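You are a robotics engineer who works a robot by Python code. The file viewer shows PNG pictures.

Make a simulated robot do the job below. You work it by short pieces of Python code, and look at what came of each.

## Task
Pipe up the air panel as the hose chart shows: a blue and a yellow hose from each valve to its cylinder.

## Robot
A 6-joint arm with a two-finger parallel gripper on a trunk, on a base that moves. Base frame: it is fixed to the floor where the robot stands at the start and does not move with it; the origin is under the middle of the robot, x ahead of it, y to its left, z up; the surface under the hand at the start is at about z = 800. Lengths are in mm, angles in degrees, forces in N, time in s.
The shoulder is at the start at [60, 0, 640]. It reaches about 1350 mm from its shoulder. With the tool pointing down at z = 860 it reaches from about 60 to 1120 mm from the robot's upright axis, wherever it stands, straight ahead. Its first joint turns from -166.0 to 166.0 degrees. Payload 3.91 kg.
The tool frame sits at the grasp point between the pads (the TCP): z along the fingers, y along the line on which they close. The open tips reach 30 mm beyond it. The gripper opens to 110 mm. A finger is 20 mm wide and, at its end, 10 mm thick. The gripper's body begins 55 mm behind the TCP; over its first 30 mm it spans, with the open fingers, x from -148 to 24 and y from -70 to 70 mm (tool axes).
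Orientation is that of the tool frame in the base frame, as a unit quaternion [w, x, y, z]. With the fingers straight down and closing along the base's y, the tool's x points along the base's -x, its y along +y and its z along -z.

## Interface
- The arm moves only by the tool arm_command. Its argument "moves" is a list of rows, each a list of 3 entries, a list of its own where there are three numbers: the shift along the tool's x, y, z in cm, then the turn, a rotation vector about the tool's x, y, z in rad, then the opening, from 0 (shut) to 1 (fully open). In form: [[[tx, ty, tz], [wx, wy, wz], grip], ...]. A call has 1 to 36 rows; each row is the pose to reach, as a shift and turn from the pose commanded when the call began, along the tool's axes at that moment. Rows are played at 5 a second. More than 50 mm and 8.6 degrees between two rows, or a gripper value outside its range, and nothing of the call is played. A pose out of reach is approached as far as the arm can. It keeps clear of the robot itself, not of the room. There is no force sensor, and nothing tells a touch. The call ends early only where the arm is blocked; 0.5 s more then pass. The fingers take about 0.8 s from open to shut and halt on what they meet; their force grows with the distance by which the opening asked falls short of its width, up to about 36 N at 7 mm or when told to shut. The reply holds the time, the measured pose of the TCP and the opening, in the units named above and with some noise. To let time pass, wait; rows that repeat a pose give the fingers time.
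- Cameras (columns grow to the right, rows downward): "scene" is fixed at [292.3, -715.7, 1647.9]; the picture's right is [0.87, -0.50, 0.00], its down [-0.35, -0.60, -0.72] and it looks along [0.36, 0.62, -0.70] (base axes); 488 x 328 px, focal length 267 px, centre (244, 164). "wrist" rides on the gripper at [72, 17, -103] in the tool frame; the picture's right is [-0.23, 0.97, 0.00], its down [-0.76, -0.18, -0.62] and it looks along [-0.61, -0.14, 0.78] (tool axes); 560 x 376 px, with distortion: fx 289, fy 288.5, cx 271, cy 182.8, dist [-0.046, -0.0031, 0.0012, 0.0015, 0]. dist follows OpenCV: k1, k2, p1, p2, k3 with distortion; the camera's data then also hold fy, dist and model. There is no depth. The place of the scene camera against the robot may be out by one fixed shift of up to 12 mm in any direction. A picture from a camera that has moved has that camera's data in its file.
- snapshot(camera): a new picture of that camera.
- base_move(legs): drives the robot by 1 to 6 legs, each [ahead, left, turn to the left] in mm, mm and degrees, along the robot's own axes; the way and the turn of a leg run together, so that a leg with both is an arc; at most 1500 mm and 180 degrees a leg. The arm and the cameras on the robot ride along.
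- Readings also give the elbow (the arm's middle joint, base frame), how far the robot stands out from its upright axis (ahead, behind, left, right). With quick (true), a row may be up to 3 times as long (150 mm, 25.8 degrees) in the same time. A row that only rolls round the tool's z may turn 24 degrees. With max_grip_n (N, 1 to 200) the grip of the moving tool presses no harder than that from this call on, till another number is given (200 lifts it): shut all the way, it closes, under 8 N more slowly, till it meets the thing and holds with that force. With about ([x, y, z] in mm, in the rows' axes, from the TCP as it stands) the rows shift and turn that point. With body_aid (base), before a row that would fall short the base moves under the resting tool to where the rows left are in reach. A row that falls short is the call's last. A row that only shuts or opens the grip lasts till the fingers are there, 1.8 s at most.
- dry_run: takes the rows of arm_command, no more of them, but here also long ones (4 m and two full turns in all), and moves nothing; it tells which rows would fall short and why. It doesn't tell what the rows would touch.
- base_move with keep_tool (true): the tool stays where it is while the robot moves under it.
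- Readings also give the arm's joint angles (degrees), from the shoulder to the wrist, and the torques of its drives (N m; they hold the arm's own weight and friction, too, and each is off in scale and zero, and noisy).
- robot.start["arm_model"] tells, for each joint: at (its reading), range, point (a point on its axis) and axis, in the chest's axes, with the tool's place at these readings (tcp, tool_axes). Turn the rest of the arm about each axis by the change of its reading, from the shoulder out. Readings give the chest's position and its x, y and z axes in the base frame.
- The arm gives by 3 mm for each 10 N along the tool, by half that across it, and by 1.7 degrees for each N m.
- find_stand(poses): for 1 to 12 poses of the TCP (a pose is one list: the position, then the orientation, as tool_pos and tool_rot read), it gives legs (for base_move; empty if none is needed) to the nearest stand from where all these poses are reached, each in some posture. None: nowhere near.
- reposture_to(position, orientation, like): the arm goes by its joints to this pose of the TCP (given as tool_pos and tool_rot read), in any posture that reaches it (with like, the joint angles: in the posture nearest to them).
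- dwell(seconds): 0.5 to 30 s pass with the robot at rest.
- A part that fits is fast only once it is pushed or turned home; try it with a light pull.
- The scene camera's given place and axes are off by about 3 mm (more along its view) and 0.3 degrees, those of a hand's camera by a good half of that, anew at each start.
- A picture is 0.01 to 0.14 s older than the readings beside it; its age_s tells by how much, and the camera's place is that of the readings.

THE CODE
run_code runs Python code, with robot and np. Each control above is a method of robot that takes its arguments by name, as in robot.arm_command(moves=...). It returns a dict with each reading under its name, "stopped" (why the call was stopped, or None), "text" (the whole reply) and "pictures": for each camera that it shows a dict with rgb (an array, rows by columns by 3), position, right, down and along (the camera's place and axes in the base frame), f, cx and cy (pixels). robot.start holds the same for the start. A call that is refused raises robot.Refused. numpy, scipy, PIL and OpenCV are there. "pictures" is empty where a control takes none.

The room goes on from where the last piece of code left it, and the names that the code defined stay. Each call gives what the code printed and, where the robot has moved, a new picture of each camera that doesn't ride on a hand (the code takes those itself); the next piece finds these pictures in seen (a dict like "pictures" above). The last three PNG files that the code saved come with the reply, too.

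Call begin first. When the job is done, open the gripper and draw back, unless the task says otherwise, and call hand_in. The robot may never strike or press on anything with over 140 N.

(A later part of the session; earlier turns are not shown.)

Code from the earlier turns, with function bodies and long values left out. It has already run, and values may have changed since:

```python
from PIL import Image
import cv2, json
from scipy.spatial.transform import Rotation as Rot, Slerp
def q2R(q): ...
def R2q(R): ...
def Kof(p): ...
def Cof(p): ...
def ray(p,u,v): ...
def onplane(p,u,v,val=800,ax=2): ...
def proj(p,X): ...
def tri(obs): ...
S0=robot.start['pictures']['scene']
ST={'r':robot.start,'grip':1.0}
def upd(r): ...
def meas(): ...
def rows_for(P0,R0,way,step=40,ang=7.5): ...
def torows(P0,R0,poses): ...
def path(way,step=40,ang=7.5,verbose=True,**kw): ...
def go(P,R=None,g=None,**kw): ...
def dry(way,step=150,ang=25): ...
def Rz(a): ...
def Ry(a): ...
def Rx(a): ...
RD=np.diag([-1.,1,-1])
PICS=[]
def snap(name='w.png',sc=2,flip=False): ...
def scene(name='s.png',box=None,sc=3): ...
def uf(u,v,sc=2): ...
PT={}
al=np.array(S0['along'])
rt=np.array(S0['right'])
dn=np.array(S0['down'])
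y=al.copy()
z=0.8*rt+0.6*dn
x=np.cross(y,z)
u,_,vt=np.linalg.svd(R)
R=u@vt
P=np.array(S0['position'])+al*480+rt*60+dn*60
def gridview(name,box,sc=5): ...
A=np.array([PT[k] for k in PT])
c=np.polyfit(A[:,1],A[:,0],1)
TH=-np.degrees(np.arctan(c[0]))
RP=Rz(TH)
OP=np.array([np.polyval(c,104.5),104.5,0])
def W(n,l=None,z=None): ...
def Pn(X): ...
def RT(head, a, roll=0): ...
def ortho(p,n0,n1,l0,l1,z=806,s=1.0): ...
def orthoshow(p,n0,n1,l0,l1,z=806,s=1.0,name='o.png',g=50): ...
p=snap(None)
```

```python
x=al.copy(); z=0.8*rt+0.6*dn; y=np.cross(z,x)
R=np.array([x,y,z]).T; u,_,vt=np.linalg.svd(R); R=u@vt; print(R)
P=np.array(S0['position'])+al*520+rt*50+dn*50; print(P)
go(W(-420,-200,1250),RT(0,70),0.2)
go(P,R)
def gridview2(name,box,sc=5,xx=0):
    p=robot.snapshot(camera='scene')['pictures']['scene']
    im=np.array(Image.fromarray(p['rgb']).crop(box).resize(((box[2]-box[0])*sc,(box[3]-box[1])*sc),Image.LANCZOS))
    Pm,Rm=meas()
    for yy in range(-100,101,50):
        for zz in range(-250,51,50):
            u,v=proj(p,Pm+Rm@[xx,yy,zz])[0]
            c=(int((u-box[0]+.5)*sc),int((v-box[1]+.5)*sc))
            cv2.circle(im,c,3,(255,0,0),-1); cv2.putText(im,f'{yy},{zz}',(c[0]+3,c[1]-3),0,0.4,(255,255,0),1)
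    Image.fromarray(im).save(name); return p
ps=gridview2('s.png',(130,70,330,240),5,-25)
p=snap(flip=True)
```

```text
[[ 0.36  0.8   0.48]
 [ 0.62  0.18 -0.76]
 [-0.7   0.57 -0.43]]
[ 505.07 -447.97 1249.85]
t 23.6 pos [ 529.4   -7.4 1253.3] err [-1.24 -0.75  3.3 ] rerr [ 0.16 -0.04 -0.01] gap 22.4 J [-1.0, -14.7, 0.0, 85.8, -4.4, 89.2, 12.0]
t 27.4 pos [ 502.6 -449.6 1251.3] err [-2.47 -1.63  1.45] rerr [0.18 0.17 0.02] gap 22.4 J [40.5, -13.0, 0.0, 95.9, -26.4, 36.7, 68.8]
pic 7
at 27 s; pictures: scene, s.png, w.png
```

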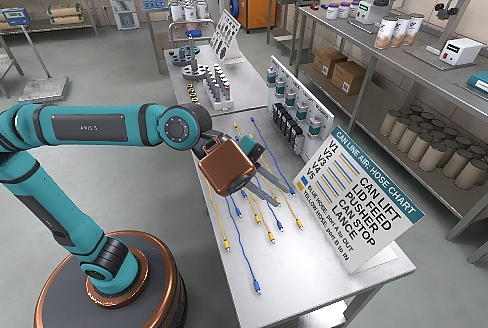

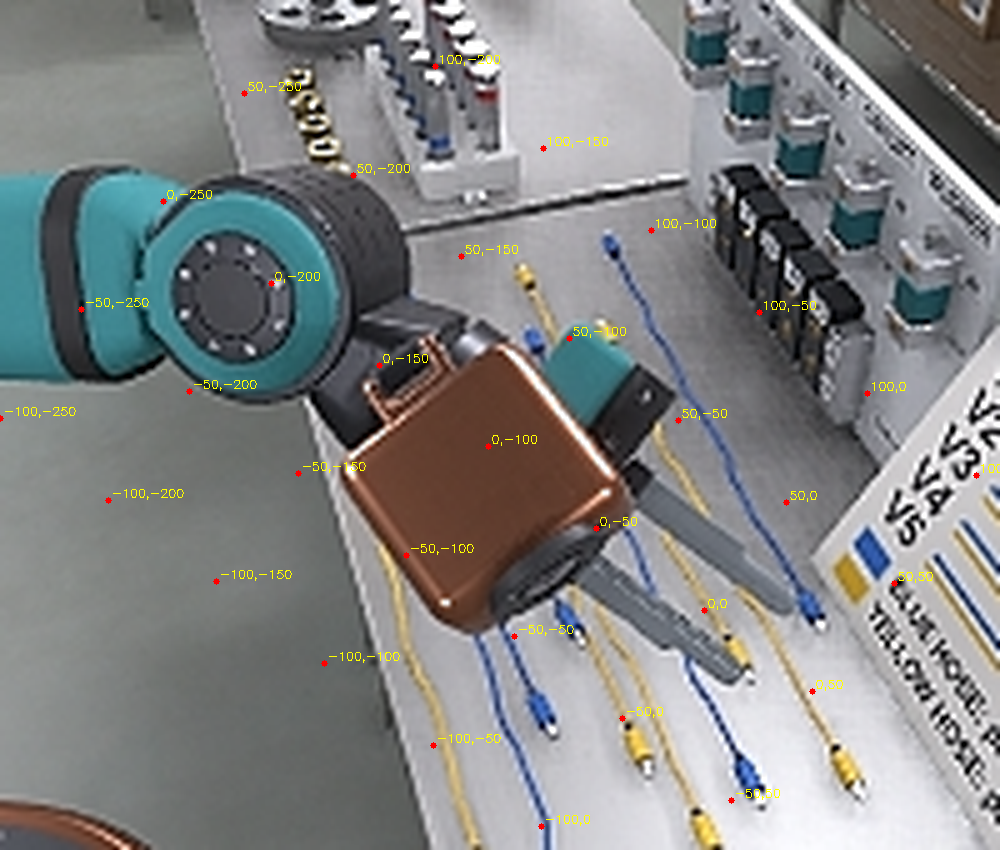

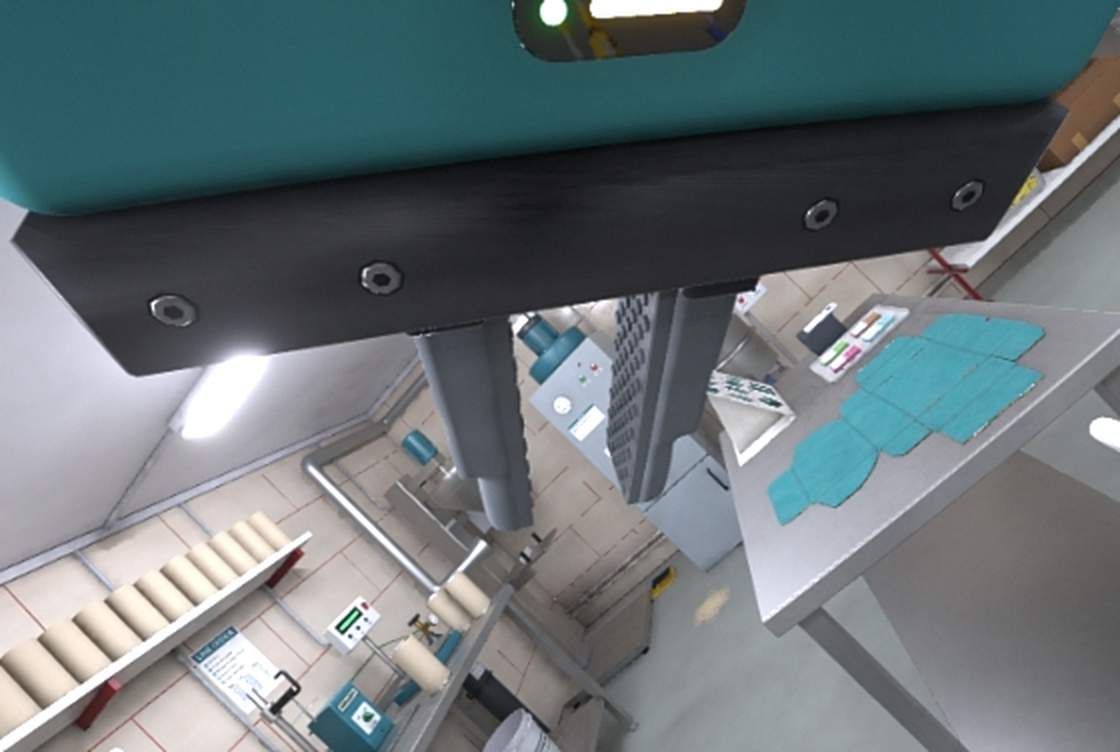

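```python
def prism(poly,y0,y1,st=8):
    pts=[]
    for i in range(len(poly)):
        a=np.array(poly[i],float);b=np.array(poly[(i+1)%len(poly)],float)
        for t in np.linspace(0,1,max(2,int(np.linalg.norm(b-a)/st)+1)):
            q=a+(b-a)*t
            for y in np.linspace(y0,y1,max(2,int((y1-y0)/st)+1)): pts.append([q[0],y,q[1]])
    return np.array(pts)
def gmodel(gap):
    m={}
    m['tips']=np.vstack([prism([(-10,30),(10,30),(10,0),(-10,0)],s*gap/2+min(0,s*10),s*gap/2+max(0,s*10),4) for s in(1,-1)])
    m['fing']=np.vstack([prism([(-10,0),(10,0),(10,-55),(-10,-55)],s*gap/2+min(0,s*15),s*gap/2+max(0,s*15),5) for s in(1,-1)])
    m['body']=np.vstack([prism([(-24,-55),(24,-55),(28,-85),(28,-110),(-28,-110),(-28,-85)],-62,62),prism([(-56,-60),(-24,-60),(-24,-92),(-56,-92)],-30,30)])
    m['copper']=np.vstack([prism([(-100,-53),(-148,-69),(-128,-125),(-88,-108)],-34,34),prism([(-100,-108),(-100,-150),(-30,-140),(-30,-115)],-15,15)])
    m['cam']=np.vstack([prism([(80,-93),(96,-113),(73,-131),(59,-110)],2,33,5),prism([(73,-131),(35,-135),(35,-125),(65,-115)],5,25)])
    a=np.linspace(0,2*np.pi,24,endpoint=False)
    m['wrist']=np.array([[r*np.cos(t),r*np.sin(t),z] for t in a for z,r in[(-115,40),(-140,42),(-165,50),(-185,62),(-205,65),(-225,62),(-250,45)]])
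    return m
def boxd(Q,lo,hi):
    d=np.maximum(np.array(lo)-Q,Q-np.array(hi)); return np.linalg.norm(np.maximum(d,0),axis=1)+np.minimum(d.max(1),0)
CYL={'LF':224,'CS':112,'LA':0,'CL':-112,'PU':-224}; VAL={1:104,2:52,3:0,4:-52,5:-104}
PORT={}
for k,l in CYL.items(): PORT[k+'_IN']=np.array([0,l,1050.]);PORT[k+'_OUT']=np.array([0,l,990.])
for k,l in VAL.items(): PORT[f'V{k}A']=np.array([0,l,900.]);PORT[f'V{k}B']=np.array([0,l,860.])
OBS={'table':([-452,-760,700],[140,1500,800]),'panel':([35,-290,800],[60,290,1135]),'valves':([0,-155,820],[40,155,938]),'rack':([-400,340,800],[-100,800,930])}
for k,l in CYL.items(): OBS['c'+k]=([0,l-22,974],[40,l+22,1066]); OBS['r'+k]=([10,l-8,1066],[40,l+8,1090])
FILLED=set()
def clear(P,R,gap=20,skip=()):
    out=[]
    for nm,pts in gmodel(gap).items():
        Q=Pn(np.array(P)+pts@R.T)
        for on,(lo,hi) in OBS.items(): out.append((boxd(Q,lo,hi).min(),nm,on))
        for k in FILLED:
            if k in skip: continue
            c=PORT[k]; out.append((boxd(Q,c+[-38,-7,-7],c+[0,7,7]).min(),nm,k))
        t=np.radians(CH_LEAN); Qc=Q-[-85,0,800]; Qc=np.stack([Qc[:,0]*np.cos(t)-Qc[:,2]*np.sin(t),Qc[:,1],Qc[:,0]*np.sin(t)+Qc[:,2]*np.cos(t)],1)
        out.append((boxd(Qc,[0,-705,0],[100,-282,CH_H]).min(),nm,'chart'))
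    out.sort(); return [(round(float(a),1),b,c) for a,b,c in out[:5]]
# chart top-left corner and panel top corners
X,e=tri([(S0,1015/3-.33,377/3-.33),(PICS[3],*uf(973,414)),(PICS[2],*uf(895,415))]);print('chart TL',Pn(X),e)
Xp=Pn(X); CH_LEAN=np.degrees(np.arctan2(Xp[0]+85,Xp[2]-800)); CH_H=np.hypot(Xp[0]+85,Xp[2]-800); print(CH_LEAN,CH_H)
X,e=tri([(PICS[1],*uf(138,566)),(PICS[2],*uf(181,496)),(PICS[3],*uf(248,521))]);print('panel TL',Pn(X),e)
X,e=tri([(PICS[1],*uf(958,402)),(PICS[3],*uf(956,346))]);print('panel TR',Pn(X),e)
```

```text
chart TL [  60.89 -297.26 1068.67] [array([-1.2,  1.2]), array([-4.,  2.]), array([4.3, 0.7])]
28.503341196525735 305.7244035264122
panel TL [  34.93  280.55 1101.69] [array([-0. , -5.4]), array([-1.8, -6.8]), array([1.4, 8.6])]
panel TR [  37.07 -285.59 1108.42] [array([0.1, 1.2]), array([-0.1, -1.4])]
at 27 s; pictures: none, as the robot has not moved
```

```python
OBS['panel']=([34,-288,800],[60,288,1114])
views=[(-150,0,1000,0,35,0),(-90,0,900,0,35,0),(-90,100,930,0,35,0),(-90,-100,930,0,35,0),(-80,-190,1040,0,35,0),(-80,0,1040,0,35,0),(-80,190,1040,0,35,0),
(-130,150,980,-25,35,0),(-130,-130,980,25,35,0),(-140,0,1000,0,35,35),(-140,0,1000,0,35,-35),(-140,0,1060,0,58,0),(-120,0,940,0,22,0)]
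for v in views: print(v,clear(W(v[:3]),RT(*v[3:]),110)[:2])
```

```text
(-150, 0, 1000, 0, 35, 0) [(122.3, 'tips', 'cCS'), (122.3, 'tips', 'cCL')]
(-90, 0, 900, 0, 35, 0) [(59.7, 'tips', 'valves'), (61.6, 'copper', 'cLA')]
(-90, 100, 930, 0, 35, 0) [(59.7, 'tips', 'valves'), (66.2, 'copper', 'cCS')]
(-90, -100, 930, 0, 35, 0) [(59.7, 'tips', 'valves'), (66.2, 'copper', 'cCL')]
(-80, -190, 1040, 0, 35, 0) [(49.7, 'tips', 'cPU'), (49.7, 'tips', 'cCL')]
(-80, 0, 1040, 0, 35, 0) [(55.6, 'tips', 'cCS'), (55.6, 'tips', 'cCL')]
(-80, 190, 1040, 0, 35, 0) [(49.7, 'tips', 'cLF'), (49.7, 'tips', 'cCS')]
(-130, 150, 980, -25, 35, 0) [(75.4, 'tips', 'cLF'), (91.5, 'tips', 'valves')]
(-130, -130, 980, 25, 35, 0) [(79.5, 'tips', 'cPU'), (84.7, 'tips', 'valves')]
(-140, 0, 1000, 0, 35, 35) [(111.1, 'tips', 'valves'), (111.9, 'tips', 'cLA')]
(-140, 0, 1000, 0, 35, -35) [(111.1, 'tips', 'valves'), (111.9, 'tips', 'cLA')]
(-140, 0, 1060, 0, 58, 0) [(115.2, 'copper', 'rLA'), (118.3, 'tips', 'cCS')]
(-120, 0, 940, 0, 22, 0) [(88.4, 'tips', 'valves'), (93.3, 'cam', 'table')]
at 27 s; pictures: none, as the robot has not moved
```

```python
go(W(-400,-200,1200),RT(0,45),1.0)
CAL=[]
for v in views:
    r=go(W(v[:3]),RT(*v[3:]))
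    if r['stopped']: break
    rs=[upd(robot.dwell(seconds=.5)) for _ in range(2)]
    p=snap(None); CAL.append(len(PICS)-1)
def sheet(ims,cols,name):
    h,w=ims[0].shape[:2]; rows=-(-len(ims)//cols); S=np.zeros((rows*h,cols*w,3),'u1')
    for i,im in enumerate(ims): S[i//cols*h:(i//cols+1)*h,i%cols*w:(i%cols+1)*w]=im
    Image.fromarray(S).save(name)
sheet([PICS[i]['rgb'][::-1,::-1][130:] for i in CAL],3,'c.png')
Image.fromarray(PICS[CAL[1]]['rgb'][::-1,::-1]).resize((1120,752),Image.LANCZOS).save('w.png')
```

```text
t 30.2 pos [ 548.7  -11.4 1201.9] err [-1.53 -0.72  1.9 ] rerr [0.39 0.17 0.25] gap 109.7 J [-3.2, -22.6, 0.0, 102.3, -12.9, 56.9, 17.9]
t 33.4 pos [ 831.9  132.8 1002.8] err [-3.54 -1.96  2.8 ] rerr [0.18 0.06 0.04] gap 109.7 J [-15.5, 4.1, 0.0, 101.7, -46.9, 31.0, 58.8]
pic 8
t 35.5 pos [892.1 121.4 903.1] err [-2.1  -1.26  3.1 ] rerr [ 0.12  0.05 -0.06] gap 109.7 J [-13.1, 11.7, 0.0, 103.0, -59.0, 23.8, 71.5]
pic 9
t 37.6 pos [912.3 218.3 932.9] err [-2.08 -2.3   2.9 ] rerr [ 0.38 -0.01 -0.06] gap 109.7 J [-20.2, 15.2, 0.0, 95.1, -55.9, 31.8, 71.1]
pic 10
t 40.1 pos [872.1  23.6 932. ] err [-1.93 -1.12  2.  ] rerr [ 0.02  0.07 -0.01] gap 109.7 J [-5.0, 7.5, 0.0, 105.1, -46.4, 19.0, 54.5]
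pic 11
t 42.8 pos [ 862.2  -68.2 1043.2] err [-3.46 -2.75  3.2 ] rerr [0.19 0.16 0.03] gap 109.7 J [3.0, 4.2, 0.0, 97.4, -17.6, 24.6, 21.1]
pic 12
t 46.0 pos [ 901.6  118.4 1042.9] err [-2.4  -2.24  2.9 ] rerr [0.19 0.16 0.03] gap 109.7 J [-12.7, 9.5, 0.0, 90.9, -38.6, 33.1, 48.3]
pic 13
t 48.5 pos [ 940.7  304.  1042.3] err [-1.63 -2.73  2.3 ] rerr [ 0.13  0.   -0.05] gap 109.7 J [-25.4, 19.2, 0.0, 77.8, -45.5, 44.2, 59.6]
pic 14
t 50.8 pos [883.9 275.5 983. ] err [-1.39 -2.14  3.  ] rerr [ 0.02 -0.11 -0.11] gap 109.7 J [-28.7, 19.0, 0.0, 84.4, -57.6, 62.2, 87.4]
pic 15
t 54.4 pos [827.    1.1 983.1] err [-1.8 -2.3  3.1] rerr [0.12 0.22 0.1 ] gap 109.7 J [3.4, 2.0, 0.0, 106.2, 37.7, 22.2, -45.3]
pic 16
t 57.2 pos [ 842.8  131.9 1002.4] err [-2.43 -0.85  2.4 ] rerr [ 0.09 -0.15  0.06] gap 109.7 J [-9.5, 2.9, 0.0, 105.5, 3.4, 9.5, 36.8]
pic 17
t 61.4 pos [ 844.2  131.7 1002.7] err [-1.03 -1.05  2.7 ] rerr [-0.05  0.1  -0.1 ] gap 109.7 J [-20.1, 8.5, 0.0, 98.6, -67.4, 50.3, 49.0]
pic 18
t 64.2 pos [ 845.2  132.4 1063.4] err [-0.03 -0.35  3.4 ] rerr [0.03 0.16 0.04] gap 109.7 J [-12.8, 9.4, 0.0, 83.1, -14.9, 58.7, 29.1]
pic 19
t 66.7 pos [862.9 126.  942. ] err [-1.92 -2.71  2.  ] rerr [-0.26  0.07  0.16] gap 109.7 J [-14.9, 7.5, 0.0, 108.6, -94.0, 24.4, 105.2]
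pic 20
at 68 s; pictures: scene, c.png, w.png
```

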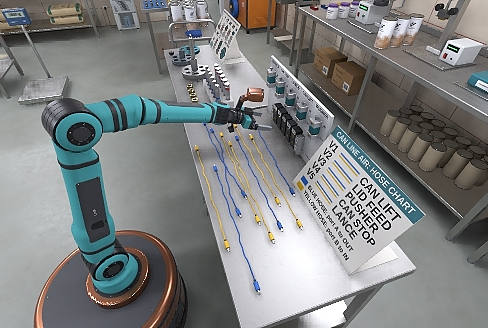

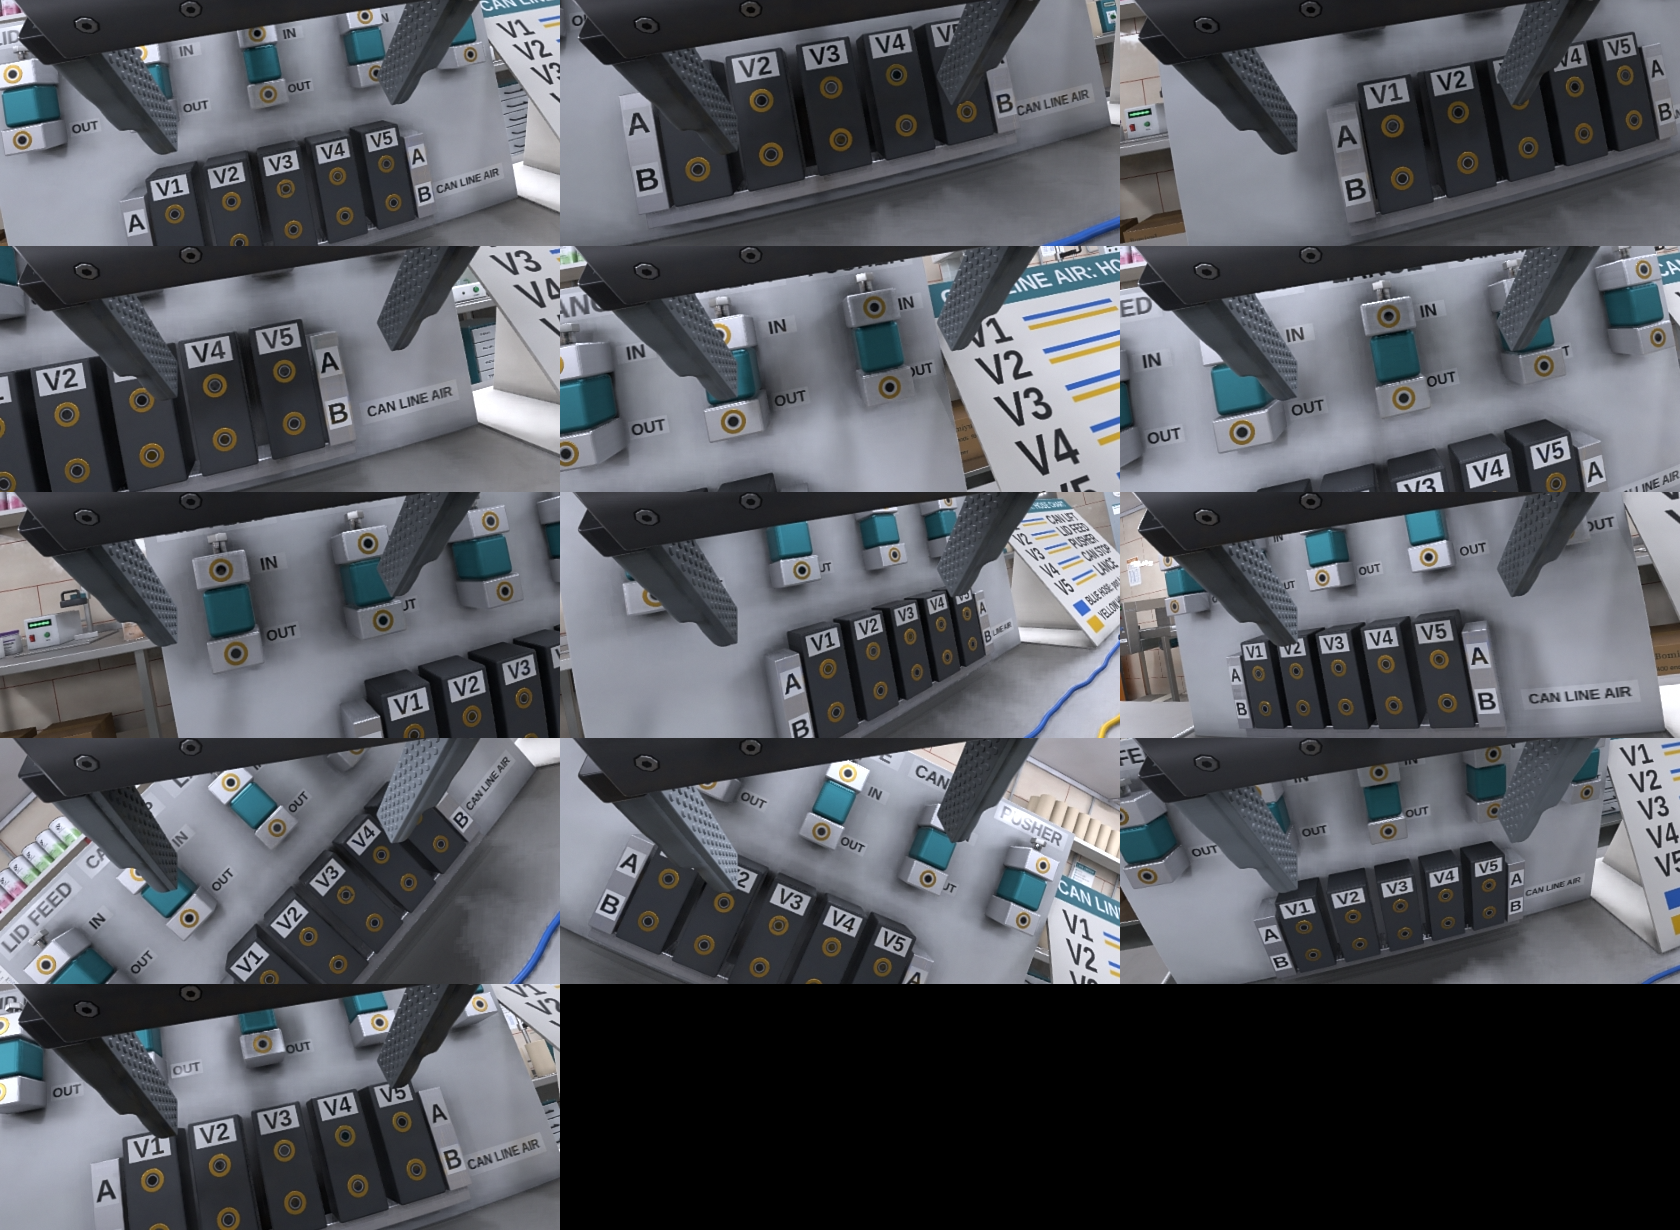

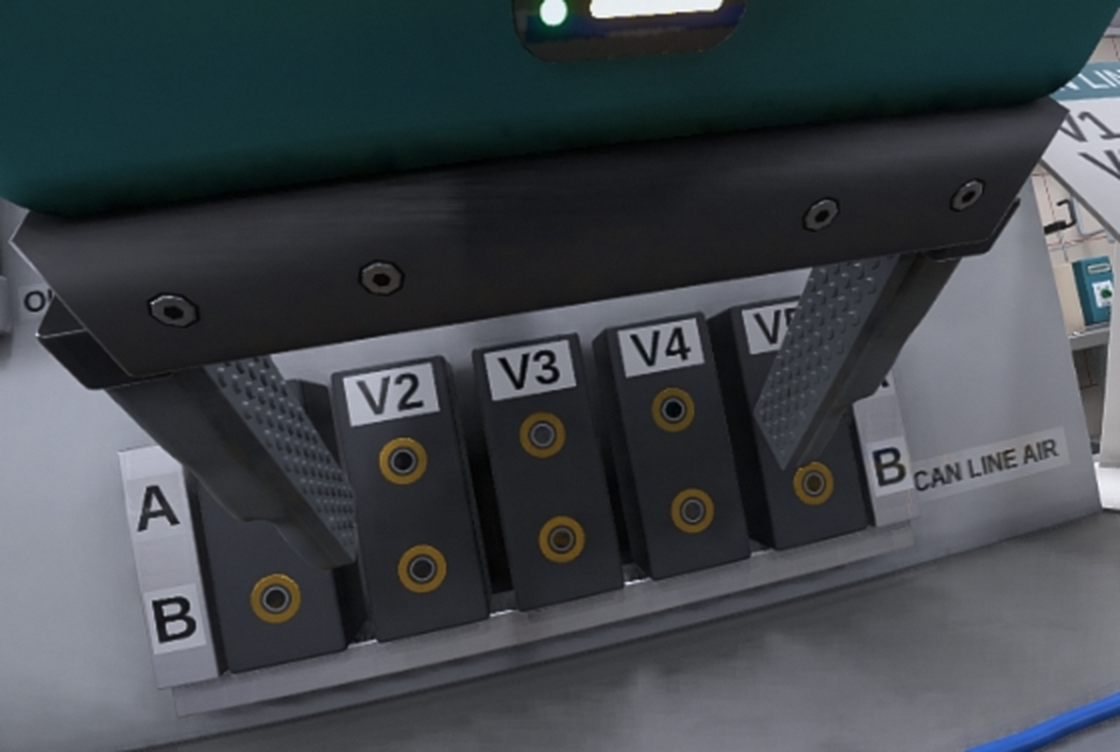

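```python
from scipy.optimize import least_squares
def sample(p,X):
    sh=X.shape[:-1]; uv=proj(p,X.reshape(-1,3)).astype('f4')
    return cv2.remap(p['rgb'],uv[:,0].reshape(sh),uv[:,1].reshape(sh),cv2.INTER_CUBIC),uv
def ringfind(p,c,half=16,s=4):
    g=np.arange(-half,half+1e-6,1/s); L,Z=np.meshgrid(-g,-g)
    X=W(np.stack([np.full(L.size,c[0]),c[1]+L.ravel(),c[2]+Z.ravel()],1)).reshape(*L.shape,3)
    if (W(c)-p['position'])@p['along']<20: return None
    uv=proj(p,W(c))[0]
    if not(12<uv[0]<548 and 12<uv[1]<364): return None
    im,_=sample(p,X); f=im.astype('f4'); o=(f[...,0]-f[...,2])
    t=np.arange(-11,11+1e-6,1/s); rr=np.hypot(*np.meshgrid(t,t)); T=cv2.GaussianBlur(((rr>5.2)&(rr<9)).astype('f4'),(0,0),0.8*s)
    M=cv2.matchTemplate(o,T,cv2.TM_CCOEFF_NORMED); iy,ix=np.unravel_index(M.argmax(),M.shape)
    if not(0<iy<M.shape[0]-1 and 0<ix<M.shape[1]-1): return None
    sub=lambda a,b,c_:0.5*(a-c_)/(a-2*b+c_)
    x=ix+sub(*M[iy,ix-1:ix+2]); y=iy+sub(*M[iy-1:iy+2,ix]); k=(M.shape[0]-1)/2
    Q=np.array([c[0],c[1]-(x-k)/s,c[2]-(y-k)/s]); return M.max(),Q,proj(p,W(Q))[0],im
OB=[];ims=[]
for i in [0,1,2,3]+CAL:
    for k,c in PORT.items():
        f=ringfind(PICS[i],c)
        if f and f[0]>0.86: OB.append((i,k,f[2],f[0])); ims.append(f[3])
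print(len(OB),np.percentile([o[3] for o in OB],[5,50,95]))
sheet([cv2.resize(m,(64,64)) for m in ims],18,'c.png')
keys=list(PORT)
# nominal mount from pictures
def mount(p):
    P,R=p['tool']; return R.T@(p['position']-P),R.T@Cof(p)
print([mount(PICS[i])[0] for i in CAL[:5]]); 
M0=np.mean([mount(PICS[i])[0] for i in CAL],0); C0=Rot.from_matrix([mount(PICS[i])[1] for i in CAL]).mean().as_matrix(); print(M0,C0)
def corr(p,x):
    q=dict(p); C=Cof(p); Rt=C@C0.T
    q['position']=p['position']+Rt@x[:3]; C2=C@Rot.from_rotvec(np.radians(x[3:6])).as_matrix()
    q['right'],q['down'],q['along']=C2.T; return q
def res(x,OB):
    cs={i:corr(PICS[i],x) for i in set(o[0] for o in OB)}; X=x[6:].reshape(-1,3)
    return np.concatenate([proj(cs[i],W(X[keys.index(k)]))[0]-uv for i,k,uv,_ in OB]+[x[:3]*0.1,x[3:6]*1])
x0=np.concatenate([np.zeros(6),np.array([PORT[k] for k in keys]).ravel()])
OB2=[o for o in OB if o[0]>3]
so=least_squares(res,x0,args=(OB2,),loss='soft_l1',f_scale=0.5); XC=so.x[:6]; print(XC,np.std(so.fun[:-6]))
for k,X in zip(keys,so.x[6:].reshape(-1,3)): print(k,X,sum(o[1]==k for o in OB2))
e=so.fun[:-6].reshape(-1,2)
for i in CAL: m=[o[0]==i for o in OB2]; print(i,sum(m),e[m].mean(0),e[m].std(0))
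```

```text
176 [0.91 0.97 0.99]
[array([  72.31,   15.54, -103.24]), array([  71.  ,   16.97, -104.08]), array([  72.52,   17.42, -104.  ]), array([  71.54,   16.81, -105.24]), array([  71.49,   16.47, -104.31])]
[  72.11   17.18 -104.1 ] [[-0.23 -0.76 -0.61]
 [ 0.97 -0.18 -0.14]
 [ 0.   -0.62  0.78]]
[-0.95 -1.42 -0.7   0.11 -0.23 -0.09] 0.7131532584415691
LF_IN [   2.88  222.02 1050.93] 2
LF_OUT [  2.46 222.06 990.4 ] 4
CS_IN [ -10.44  114.99 1050.51] 1
CS_OUT [  1.32 109.43 990.74] 4
LA_IN [   0.22   -2.21 1050.55] 5
LA_OUT [  0.43  -2.57 990.48] 9
CL_IN [   1.13 -114.64 1050.23] 2
CL_OUT [  -0.69 -114.64  990.71] 5
PU_IN [  -1.6  -226.49 1050.83] 3
PU_OUT [  -0.36 -227.12  990.36] 6
V1A [  1.09 101.24 898.58] 7
V1B [  0.62 101.35 859.1 ] 6
V2A [  0.54  49.51 898.84] 11
V2B [  0.37  49.43 859.1 ] 9
V3A [  0.16  -2.35 898.93] 10
V3B [ -0.12  -2.51 859.08] 10
V4A [ -0.38 -54.36 898.99] 10
V4B [ -0.54 -54.46 859.1 ] 9
V5A [  -0.92 -106.37  899.03] 8
V5B [  -0.87 -106.37  859.12] 9
8 12 [0.9  0.27] [0.39 0.16]
9 8 [-0.64  0.  ] [0.31 0.05]
10 9 [0.03 0.18] [0.15 0.13]
11 8 [-0.07 -0.97] [0.06 0.16]
12 3 [-0.05 -0.31] [0.17 0.11]
13 6 [0.74 0.26] [0.37 0.3 ]
14 8 [-0.16 -0.11] [0.14 0.25]
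15 12 [ 0.16 -0.77] [0.1  0.25]
16 13 [-0.   -0.11] [0.23 0.16]
17 11 [-0.33 -0.14] [0.22 0.11]
18 13 [-0.16 -0.21] [0.34 0.24]
19 15 [-1.05  0.31] [0.19 0.17]
20 12 [0.94 2.13] [0.2  0.41]
at 68 s; pictures: c.png
```

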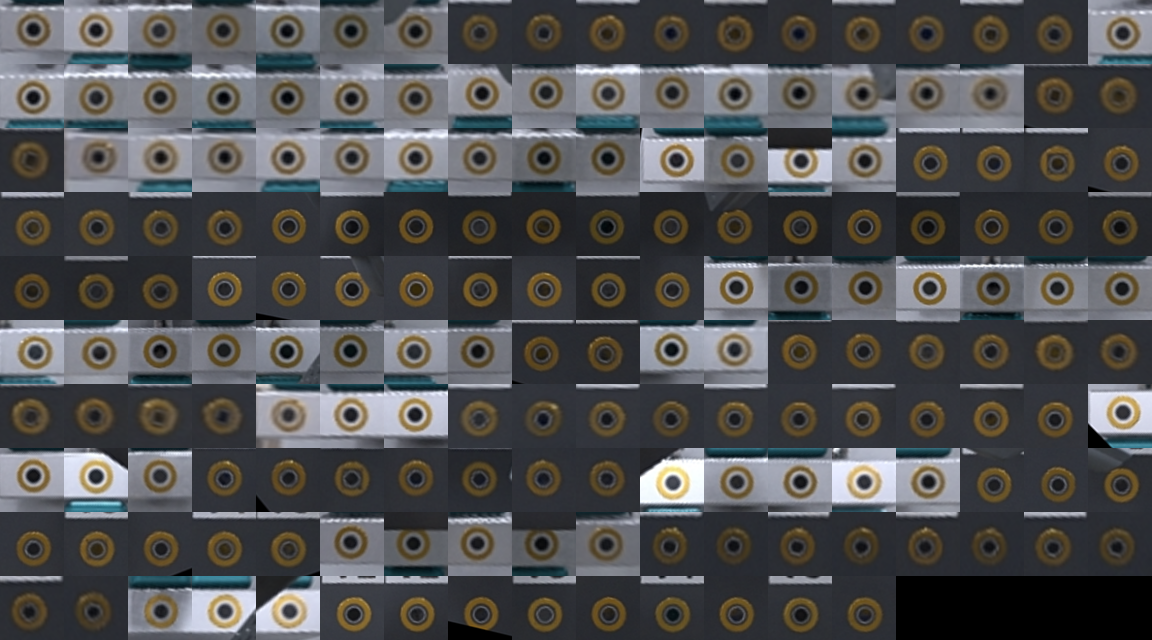

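```python
def viapose(p,PR,x):
    q=dict(p); P,R=PR
    q['position']=P+R@(M0+x[:3]); C2=R@C0@Rot.from_rotvec(np.radians(x[3:6])).as_matrix()
    q['right'],q['down'],q['along']=C2.T; return q
def model(y):
    X={}
    for k,c in PORT.items():
        v=Rz(y[3])@np.array([0,c[1],0])+[y[0],y[1],c[2]+y[2]+(y[4] if c[2]>950 else 0)]; X[k]=v
    return X
def res2(x,OB,src):
    cs={i:(corr(PICS[i],x) if src=='pic' else viapose(PICS[i],PICS[i][src],x)) for i in set(o[0] for o in OB)}; X=model(x[6:])
    return np.concatenate([proj(cs[i],W(X[k]))[0]-uv for i,k,uv,_ in OB]+[x[:3]*0.1,x[3:6]*1])
for src in('pic','tool','cmd'):
    so=least_squares(res2,np.zeros(11),args=(OB2,src),loss='soft_l1',f_scale=0.5); print(src,so.x,np.std(so.fun[:-6]))
    e=so.fun[:-6].reshape(-1,2); print(np.array([e[[o[0]==i for o in OB2]].mean(0) for i in CAL]).T)
for j in range(5):
    r=upd(robot.dwell(seconds=.5)); p=robot.snapshot(camera='wrist')['pictures']['wrist']
    print(r['tool_pos'],r['tool_rot'],p['position'],np.round(p['along'],4).tolist(),ringfind(p,PORT['V3A'])[2],r['robot x, y, heading'],r['joint torques'])
```

```text
pic [-0.55 -1.61 -0.81  0.07 -0.19 -0.06  0.01 -2.52 -1.13 -0.43  1.71] 0.7361712639250486
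[[ 0.84 -0.59  0.26 -0.2   0.24  0.75 -0.42  0.18 -0.   -0.35 -0.17 -1.15  1.02]
 [ 0.39 -0.05  0.19 -0.96 -0.45  0.27 -0.07 -0.8  -0.14 -0.13 -0.2   0.26  2.23]]
tool [-1.13 -0.11  0.24  0.16 -0.32 -0.01  0.95 -1.37 -1.88 -0.49  1.91] 0.509969560636022
[[-0.42 -0.42  0.58 -0.01 -0.24  0.15  0.81  0.08  0.16 -0.01  0.24 -0.83 -0.1 ]
 [ 0.06  0.65 -0.95  0.8   0.78 -0.78  0.42  0.03  0.69 -0.38 -0.3  -0.1  -0.31]]
cmd [ 2.45 -1.78 -1.49 -0.15 -0.06  0.03  0.45 -0.05 -5.02 -0.38  2.48] 0.608211995866704
[[-0.1  -0.13 -0.42  0.2  -0.08 -0.62 -0.93 -0.17 -0.23  0.89  0.89  0.59 -0.16]
 [-0.09  0.74 -0.4   0.31 -0.61  0.5  -0.17  1.17  0.03 -0.8  -0.14  0.06 -0.23]]
[862.9, 126.0, 942.3] [0.556, 0.084, 0.825, -0.054] [745.4 167.7 914. ] [0.9058, -0.3323, 0.2627] [275.    78.99] [-2.8, 1.9, 0.0] [0.25, -37.75, 0.02, -17.35, -0.57, 0.3, -0.24]
[862.9, 126.0, 942.3] [0.556, 0.084, 0.825, -0.054] [745.4 167.7 914. ] [0.9059, -0.3323, 0.2627] [274.99  79.02] [-2.8, 1.9, 0.0] [0.15, -37.5, 0.12, -17.44, -0.49, 0.28, -0.18]
[862.9, 126.0, 942.3] [0.556, 0.084, 0.825, -0.054] [745.4 167.7 914. ] [0.9059, -0.3323, 0.2627] [275.02  79.01] [-2.8, 1.9, 0.0] [0.31, -37.48, 0.39, -17.31, -0.59, 0.34, -0.17]
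[862.9, 126.0, 942.3] [0.556, 0.084, 0.825, -0.054] [745.4 167.7 914. ] [0.9058, -0.3323, 0.2627] [275.02  79.02] [-2.8, 1.9, 0.0] [0.41, -37.35, 0.31, -17.11, -0.61, 0.27, -0.18]
[862.9, 126.0, 942.3] [0.556, 0.084, 0.825, -0.054] [745.4 167.7 914. ] [0.9059, -0.3323, 0.2627] [274.98  78.99] [-2.8, 1.9, 0.0] [-0.07, -37.26, 0.36, -17.2, -0.62, 0.28, -0.16]
at 70 s; pictures: scene
```

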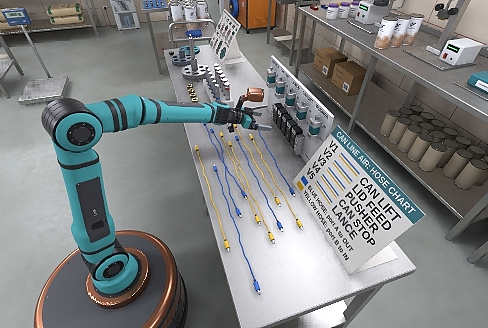

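```python
idx=list(range(0,21))
def appT(t,PR):
    Q=Rot.from_rotvec(np.radians(t[3:6])).as_matrix(); c=np.array([800,100,950.]); return c+Q@(PR[0]-c)+t[:3],Q@PR[1]
def rT(t):
    o=[]
    for i in idx:
        P,R=appT(t,PICS[i]['cmd']); Pm,Rm=PICS[i]['tool']; o+=list((Pm-P)/0.6)+list(np.degrees(Rot.from_matrix(Rm@R.T).as_rotvec())/0.12)
    return np.array(o)
sT=least_squares(rT,np.zeros(6)); TT=sT.x; print(TT,sT.fun.reshape(-1,6).std(0)*[.6,.6,.6,.12,.12,.12])
for i in idx:
    PICS[i]['cmdT']=appT(TT,PICS[i]['cmd'])
    a,b=PICS[i]['cmdT'],PICS[i]['tool']; Rp=Cof(PICS[i])@C0.T; Pp=PICS[i]['position']-Rp@M0
    PICS[i]['avg']=((a[0]+b[0]+Pp)/3,Rot.from_matrix([a[1],b[1],Rp]).mean().as_matrix())
    PICS[i]['avg2']=((a[0]+b[0])/2,Rot.from_matrix([a[1],b[1]]).mean().as_matrix())
for src in('cmdT','avg','avg2'):
    so=least_squares(res2,np.zeros(11),args=(OB2,src),loss='soft_l1',f_scale=0.5); print(src,so.x,np.std(so.fun[:-6]))
    e=so.fun[:-6].reshape(-1,2); print(np.array([e[[o[0]==i for o in OB2]].mean(0) for i in CAL]).T)
```

```text
[-1.71 -1.49  2.17 -0.02  0.04 -0.09] [0.87 0.86 0.76 0.12 0.09 0.1 ]
cmdT [ 2.5  -1.8  -1.47 -0.16 -0.05  0.05 -0.89 -2.12 -3.03 -0.44  2.48] 0.6061157287574094
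[[-0.11 -0.07 -0.36  0.22 -0.15 -0.66 -0.99 -0.18 -0.25  0.88  0.89  0.59 -0.15]
 [-0.1   0.73 -0.37  0.26 -0.73  0.48 -0.07  1.18  0.02 -0.8  -0.14  0.05 -0.24]]
avg [ 0.23 -0.96 -0.34 -0.01 -0.21 -0.02  0.3  -1.94 -2.07 -0.47  2.06] 0.27454049640029893
[[ 0.1  -0.41  0.12 -0.01 -0.11  0.04 -0.23  0.11 -0.13  0.12  0.35 -0.43  0.2 ]
 [ 0.03  0.41 -0.43 -0.01 -0.13 -0.02  0.08  0.01  0.13 -0.52 -0.24  0.09  0.42]]
avg2 [ 0.75 -0.77 -0.49 -0.03 -0.21  0.01  0.06 -1.68 -2.47 -0.47  2.21] 0.37593121550717035
[[-0.25 -0.26  0.1   0.13 -0.22 -0.26 -0.1  -0.03 -0.03  0.43  0.59 -0.08 -0.13]
 [-0.06  0.7  -0.67  0.53  0.05 -0.13  0.19  0.55  0.32 -0.65 -0.21 -0.05 -0.3 ]]
at 70 s; pictures: none, as the robot has not moved
```

```python
so=least_squares(res2,np.zeros(11),args=(OB2,'avg'),loss='soft_l1',f_scale=0.5); XC=so.x[:6].copy(); y=so.x[6:]
OP=W(y[0],y[1],0); TH=TH+y[3]; RP=Rz(TH); print(OP,TH)
for k in PORT: PORT[k][2]+=y[2]+(y[4] if PORT[k][2]>950 else 0)
print(PORT['V1A'],PORT['LF_IN'])
MC=M0+XC[:3]; CC=C0@Rot.from_rotvec(np.radians(XC[3:])).as_matrix()
ST['cmd']=appT(TT,ST['cmd'])
def camat(p,P,R):
    q=dict(p); q['position']=P+R@MC; q['right'],q['down'],q['along']=(R@CC).T; return q
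def toolcam(p): return camat(p,np.zeros(3),np.eye(3))
def best(p):
    if 'avg' in p: return p['avg']
    a,b=p['cmd'],p['tool']; Rp=Cof(p)@C0.T; Pp=p['position']-Rp@M0
    if np.linalg.norm(a[0]-b[0])>3: return (b[0]+Pp)/2,Rot.from_matrix([b[1],Rp]).mean().as_matrix()
    return (a[0]+b[0]+Pp)/3,Rot.from_matrix([a[1],b[1],Rp]).mean().as_matrix()
def cam(p): return camat(p,*best(p))
def zoom(p,box,sc,lines=(),pts=(),name='z.png',q=None,gain=1):
    # box in flipped (upright) 1x pixels
    im=Image.fromarray(np.clip(p['rgb'][::-1,::-1]*float(gain),0,255).astype('u1')).crop(box); im=np.array(im.resize((im.width*sc,im.height*sc),Image.BICUBIC))
    q=q or toolcam(p)
    f=lambda X:((np.array([559,375])-proj(q,X)-box[:2]+.5)*sc-.5)
    for Ln in lines:
        cv2.polylines(im,[np.round(f(Ln)*8).astype('i4')],False,(255,0,0),1,cv2.LINE_AA,3)
    for X in pts:
        cv2.drawMarker(im,tuple(int(round(a)) for a in f(X)[0]),(0,255,0),cv2.MARKER_CROSS,10,1)
    if name: Image.fromarray(im).save(name)
    return im
def flines(gap): return [[[10,s*gap/2,-40],[10,s*gap/2,30],[-10,s*gap/2,30],[-10,s*gap/2,-40]] for s in(1,-1)]+[[[10,s*gap/2,30],[10,s*(gap/2+10),30],[10,s*(gap/2+10),10]] for s in(1,-1)]
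zoom(PICS[7],(190,130,390,290),6,flines(22.4),name='z1.png');
zoom(PICS[1],(90,130,480,300),3,flines(109.8),name='z2.png');
```

```text
[982.25 102.54   0.  ] -12.107684835812323
[  0.   104.   897.93] [   0.    224.   1049.99]
at 70 s; pictures: z1.png, z2.png
```

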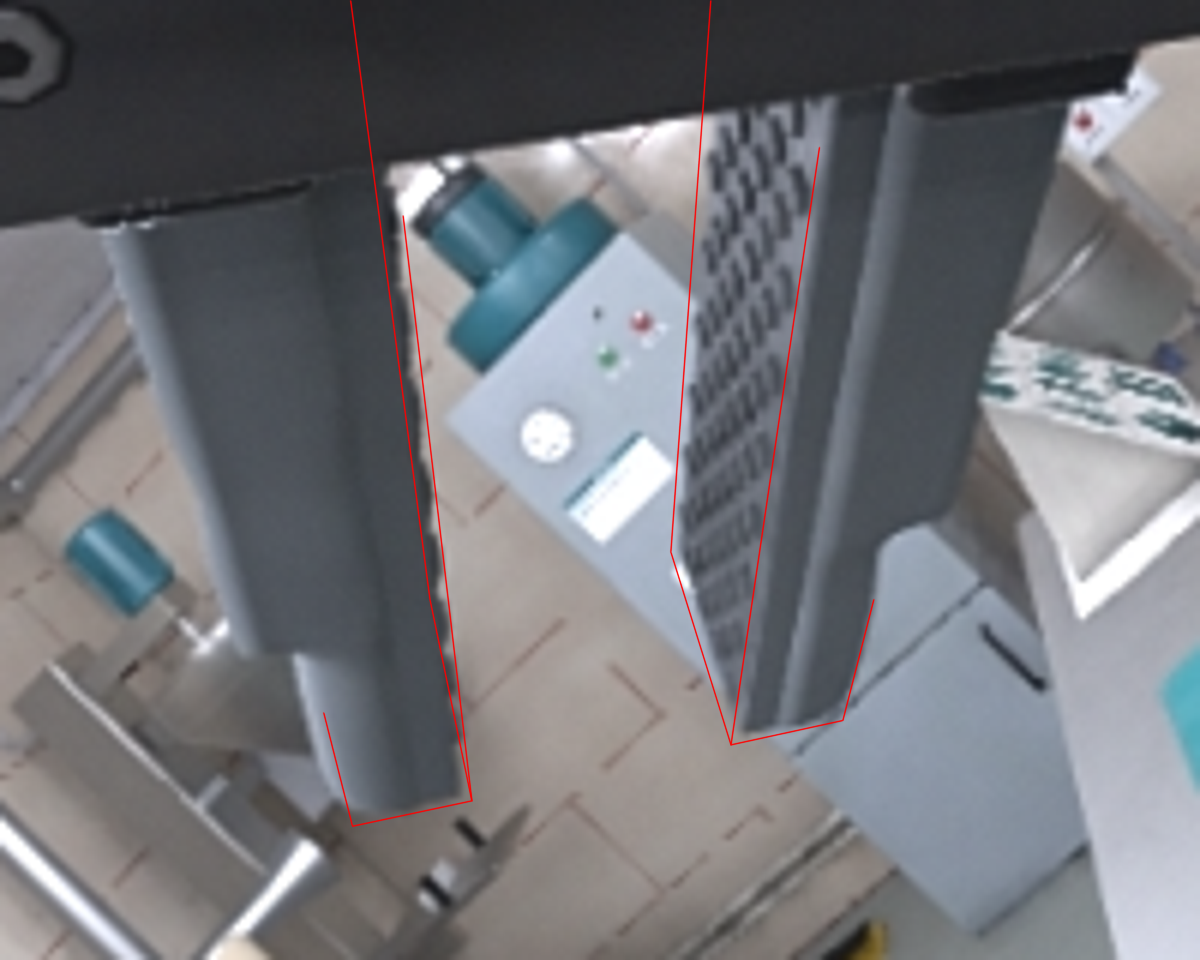

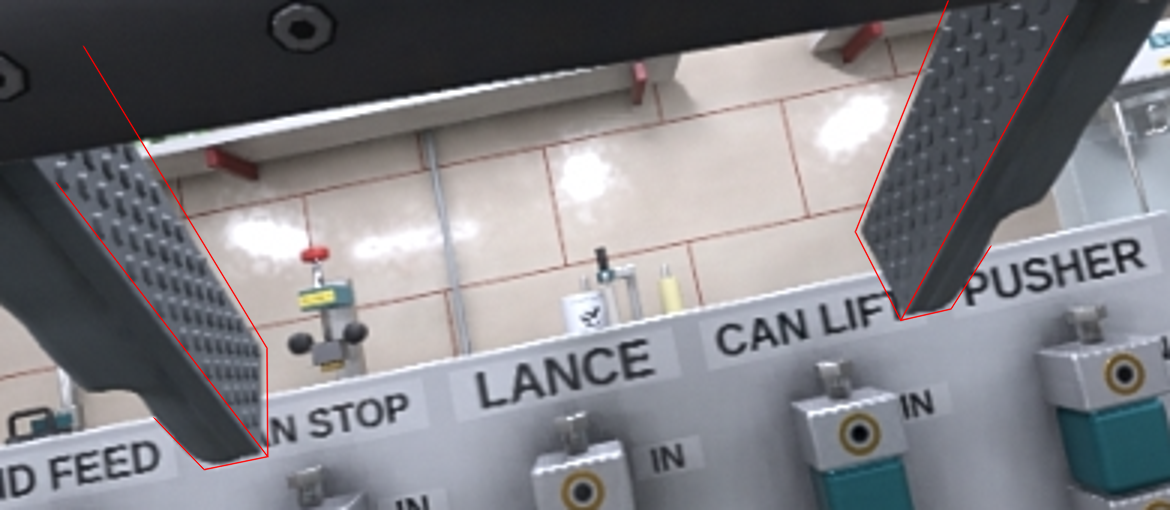

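```python
go(W(-200,120,1000),RT(0,45))
go(W(-200,205,880),RT(0,80)); pa=snap(None)
orthoshow(cam(pa),-220,-60,120,280,z=808,s=5,name='o1.png',g=10)
go(W(-180,200,880),RT(45,70)); pb=snap('w.png',flip=True)
orthoshow(cam(pb),-220,-60,120,280,z=808,s=5,name='o2.png',g=10);
```

```text
t 71.7 pos [ 811.1  261.9 1000.2] err [-0.77  0.08  0.2 ] rerr [-0.01  0.08  0.07] gap 109.7 J [-25.7, 7.9, 0.0, 94.5, -37.5, 45.6, 57.1]
t 73.3 pos [828.4 345.8 880.8] err [-1.3   0.87  0.8 ] rerr [-0.11  0.1   0.23] gap 109.7 J [-25.7, 22.2, 0.0, 81.4, -6.4, 68.3, 40.0]
pic 21
t 75.3 pos [849.7 335.2 880.4] err [ 1.5  -0.64  0.4 ] rerr [-0.15  0.03 -0.23] gap 109.7 J [-22.2, 19.8, 0.0, 86.0, 4.7, 54.3, -13.0]
pic 22
at 75 s; pictures: scene, o1.png, w.png, o2.png
```

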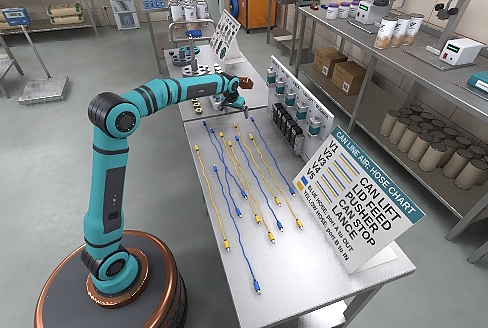

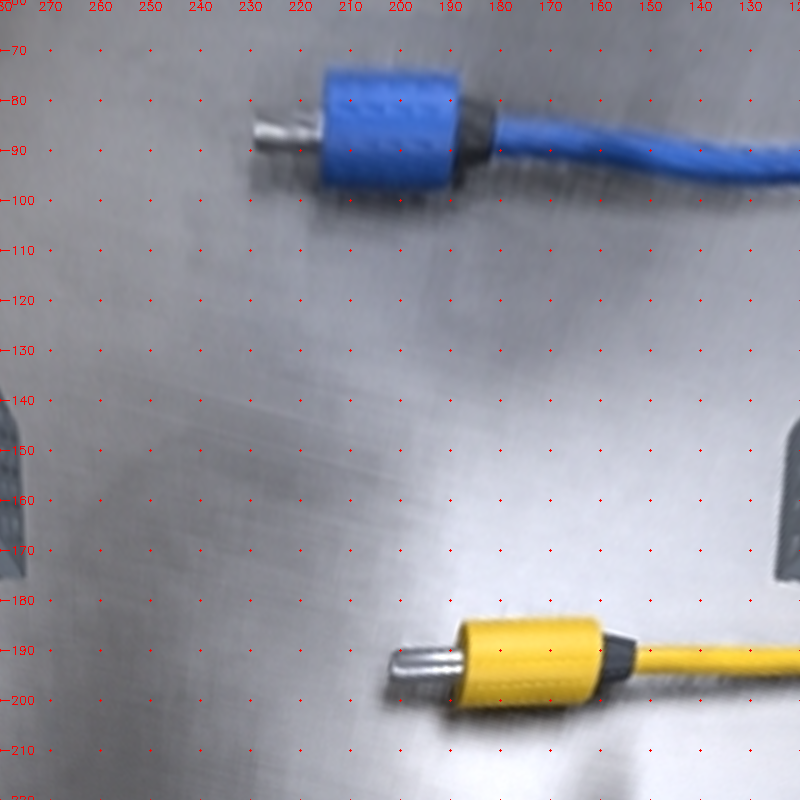

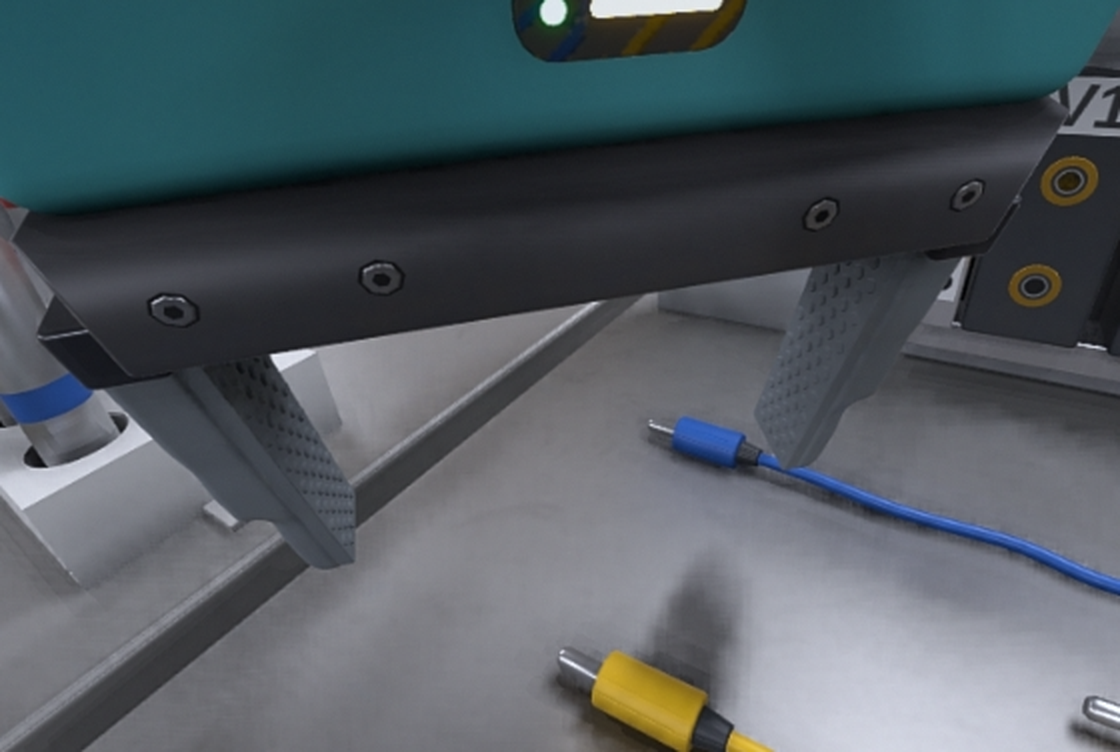

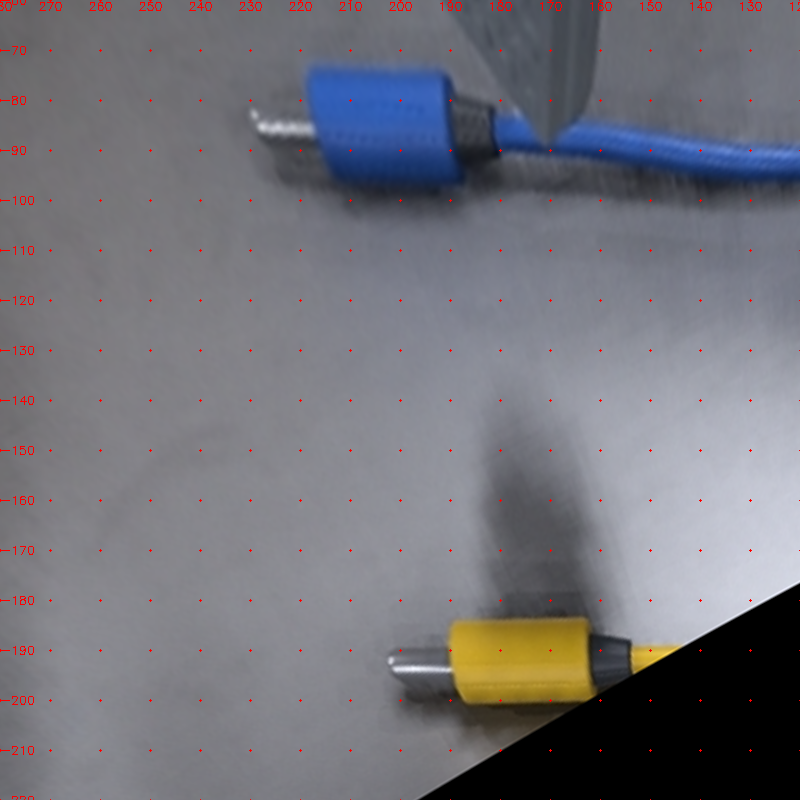

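```python
from scipy.ndimage import map_coordinates
PL,PR_=26.,8.
def chroma(p,col):
    f=p['rgb'].astype('f4'); return f[...,0]-f[...,2] if col=='y' else f[...,2]-f[...,0]
def cylpts(c,d,L,r,n=48):
    d=d/np.linalg.norm(d); a=np.cross(d,[0.0123,0.5,0.86]); a/=np.linalg.norm(a); b=np.cross(d,a); t=np.linspace(0,2*np.pi,n,endpoint=False)
    ring=r*(np.outer(np.cos(t),a)+np.outer(np.sin(t),b)); return np.vstack([c+d*L/2+ring,c-d*L/2+ring])
def hull(q,c,d,L,r):
    uv=proj(q,cylpts(c,d,L,r)); return uv[cv2.convexHull(uv.astype('f4'),returnPoints=False)[:,0]]
def occl(p,gap):
    q=toolcam(p); m=np.zeros((376,560),'u1')
    for s in(1,-1):
        for pts in (prism([(-10,30),(10,30),(10,0),(-10,0)],*sorted([s*gap/2,s*(gap/2+11)]),20),prism([(-10,10),(10,10),(10,-55),(-10,-55)],*sorted([s*gap/2,s*(gap/2+15)]),20)):
            cv2.fillConvexPoly(m,np.round(cv2.convexHull(proj(q,pts).astype('f4'))).astype('i4'),1)
    cv2.fillConvexPoly(m,np.array([[0,262],[50,254],[495,186],[559,200],[559,375],[0,375]]),1)
    return cv2.dilate(m,np.ones((5,5),'u1'))
def edges(p,H,col,rng,om):
    ch=chroma(p,col); Hc=np.vstack([H,H[:1]]); s=np.r_[0,np.cumsum(np.linalg.norm(np.diff(Hc,axis=0),axis=1))]
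    ss=np.arange(0,s[-1],1.5); f=lambda x:np.stack([np.interp(x%s[-1],s,Hc[:,0]),np.interp(x%s[-1],s,Hc[:,1])],1)
    Q=f(ss); T=f(ss+1)-f(ss-1); N=np.stack([T[:,1],-T[:,0]],1); N/=np.linalg.norm(N,axis=1)[:,None]; N*=np.sign(((Q-H.mean(0))*N).sum(1))[:,None]
    t=np.arange(-rng-2,rng+2.01,.25); out=[]
    for a,n in zip(Q,N):
        X=a+t[:,None]*n
        if X.min()<1 or X[:,0].max()>558 or X[:,1].max()>374: continue
        v=map_coordinates(ch,[X[:,1],X[:,0]],order=1); g=v[:-16]-v[16:]; j=g.argmax()
        if g[j]<25 or v[j+16]>0.5*v[j]: continue
        seg=v[j:j+17]; h=(seg[0]+seg[-1])/2; k=np.argmax(seg<h); tt=t[j+k-1]+.25*(seg[k-1]-h)/(seg[k-1]-seg[k]); e=a+tt*n
        if om[int(round(e[1])),int(round(e[0]))]: continue
        out.append(e)
    return np.array(out).reshape(-1,2)
def sdist(H,E):
    Hc=np.roll(H,-1,0); T=Hc-H; ln=np.linalg.norm(T,axis=1); k=ln>1e-6; N=np.stack([T[k,1],-T[k,0]],1)/ln[k,None]; N*=np.sign(((H[k]-H.mean(0))*N).sum(1))[:,None]
    return ((E[:,None,:]-H[k][None])*N[None]).sum(2).max(1)
def dirv(h,pt=0): h,pt=np.radians([h,pt]); return np.array([np.cos(h)*np.cos(pt),np.sin(h)*np.cos(pt),np.sin(pt)])
def fitplug(ps,col,n,l,h,z=808.,free=(0,1,3),name='f.png',pt=0):
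    x=np.array([n,l,z,h,pt,PL,PR_],float); qs=[cam(p) for p in ps]; oms=[occl(p,p.get('gap',109.8)) for p in ps]; free=list(free)
    Hs=lambda x:[hull(q,W(x[:3]),RP@dirv(x[3],x[4]),x[5],x[6]) for q in qs]
    for rng in(8,5,3,2):
        Es=[edges(p,H,col,rng,om) for p,H,om in zip(ps,Hs(x),oms)]
        def rr(v):
            y=x.copy();y[free]=v; return np.concatenate([sdist(H,E) for H,E in zip(Hs(y),Es) if len(E)]+[(v-x[free])*0.02])
        so=least_squares(rr,x[free],loss='soft_l1',f_scale=.4,diff_step=None,x_scale=1.); x[free]=so.x
    ims=[]
    for p,H,E in zip(ps,Hs(x),Es):
        c=H.mean(0); o=np.round(c-50).astype(int); M=np.array([[4.,0,1.5-4*o[0]],[0,4,1.5-4*o[1]]]); im=cv2.warpAffine(p['rgb'],M,(400,400),flags=cv2.INTER_CUBIC)
        cv2.polylines(im,[np.round(((H-o)*4+1.5)*8).astype('i4')],True,(255,0,0),1,cv2.LINE_AA,3)
        for e in E: cv2.circle(im,tuple(np.round((e-o)*4+1.5).astype(int).tolist()),1,(0,255,0),-1)
        ims.append(im[::-1,::-1])
    if name: sheet(ims,len(ims),name)
    print('plug',x,'n',[len(E) for E in Es],'mad',round(float(np.median(np.abs(so.fun))),2)); return x
fitplug([pa,pb],'y',-192,175,90,free=(0,1,2,3,5,6),name='f1.png')
fitplug([pa,pb],'b',-86,202,90,free=(0,1,2,3,5,6),name='f2.png')
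```

```text
plug [-193.14  174.94  809.57   91.37    0.     24.14    7.23] n [82, 98] mad 0.22
plug [-86.36 202.46 808.63  89.95   0.    24.47   6.96] n [58, 65] mad 0.28
at 75 s; pictures: f1.png, f2.png
```

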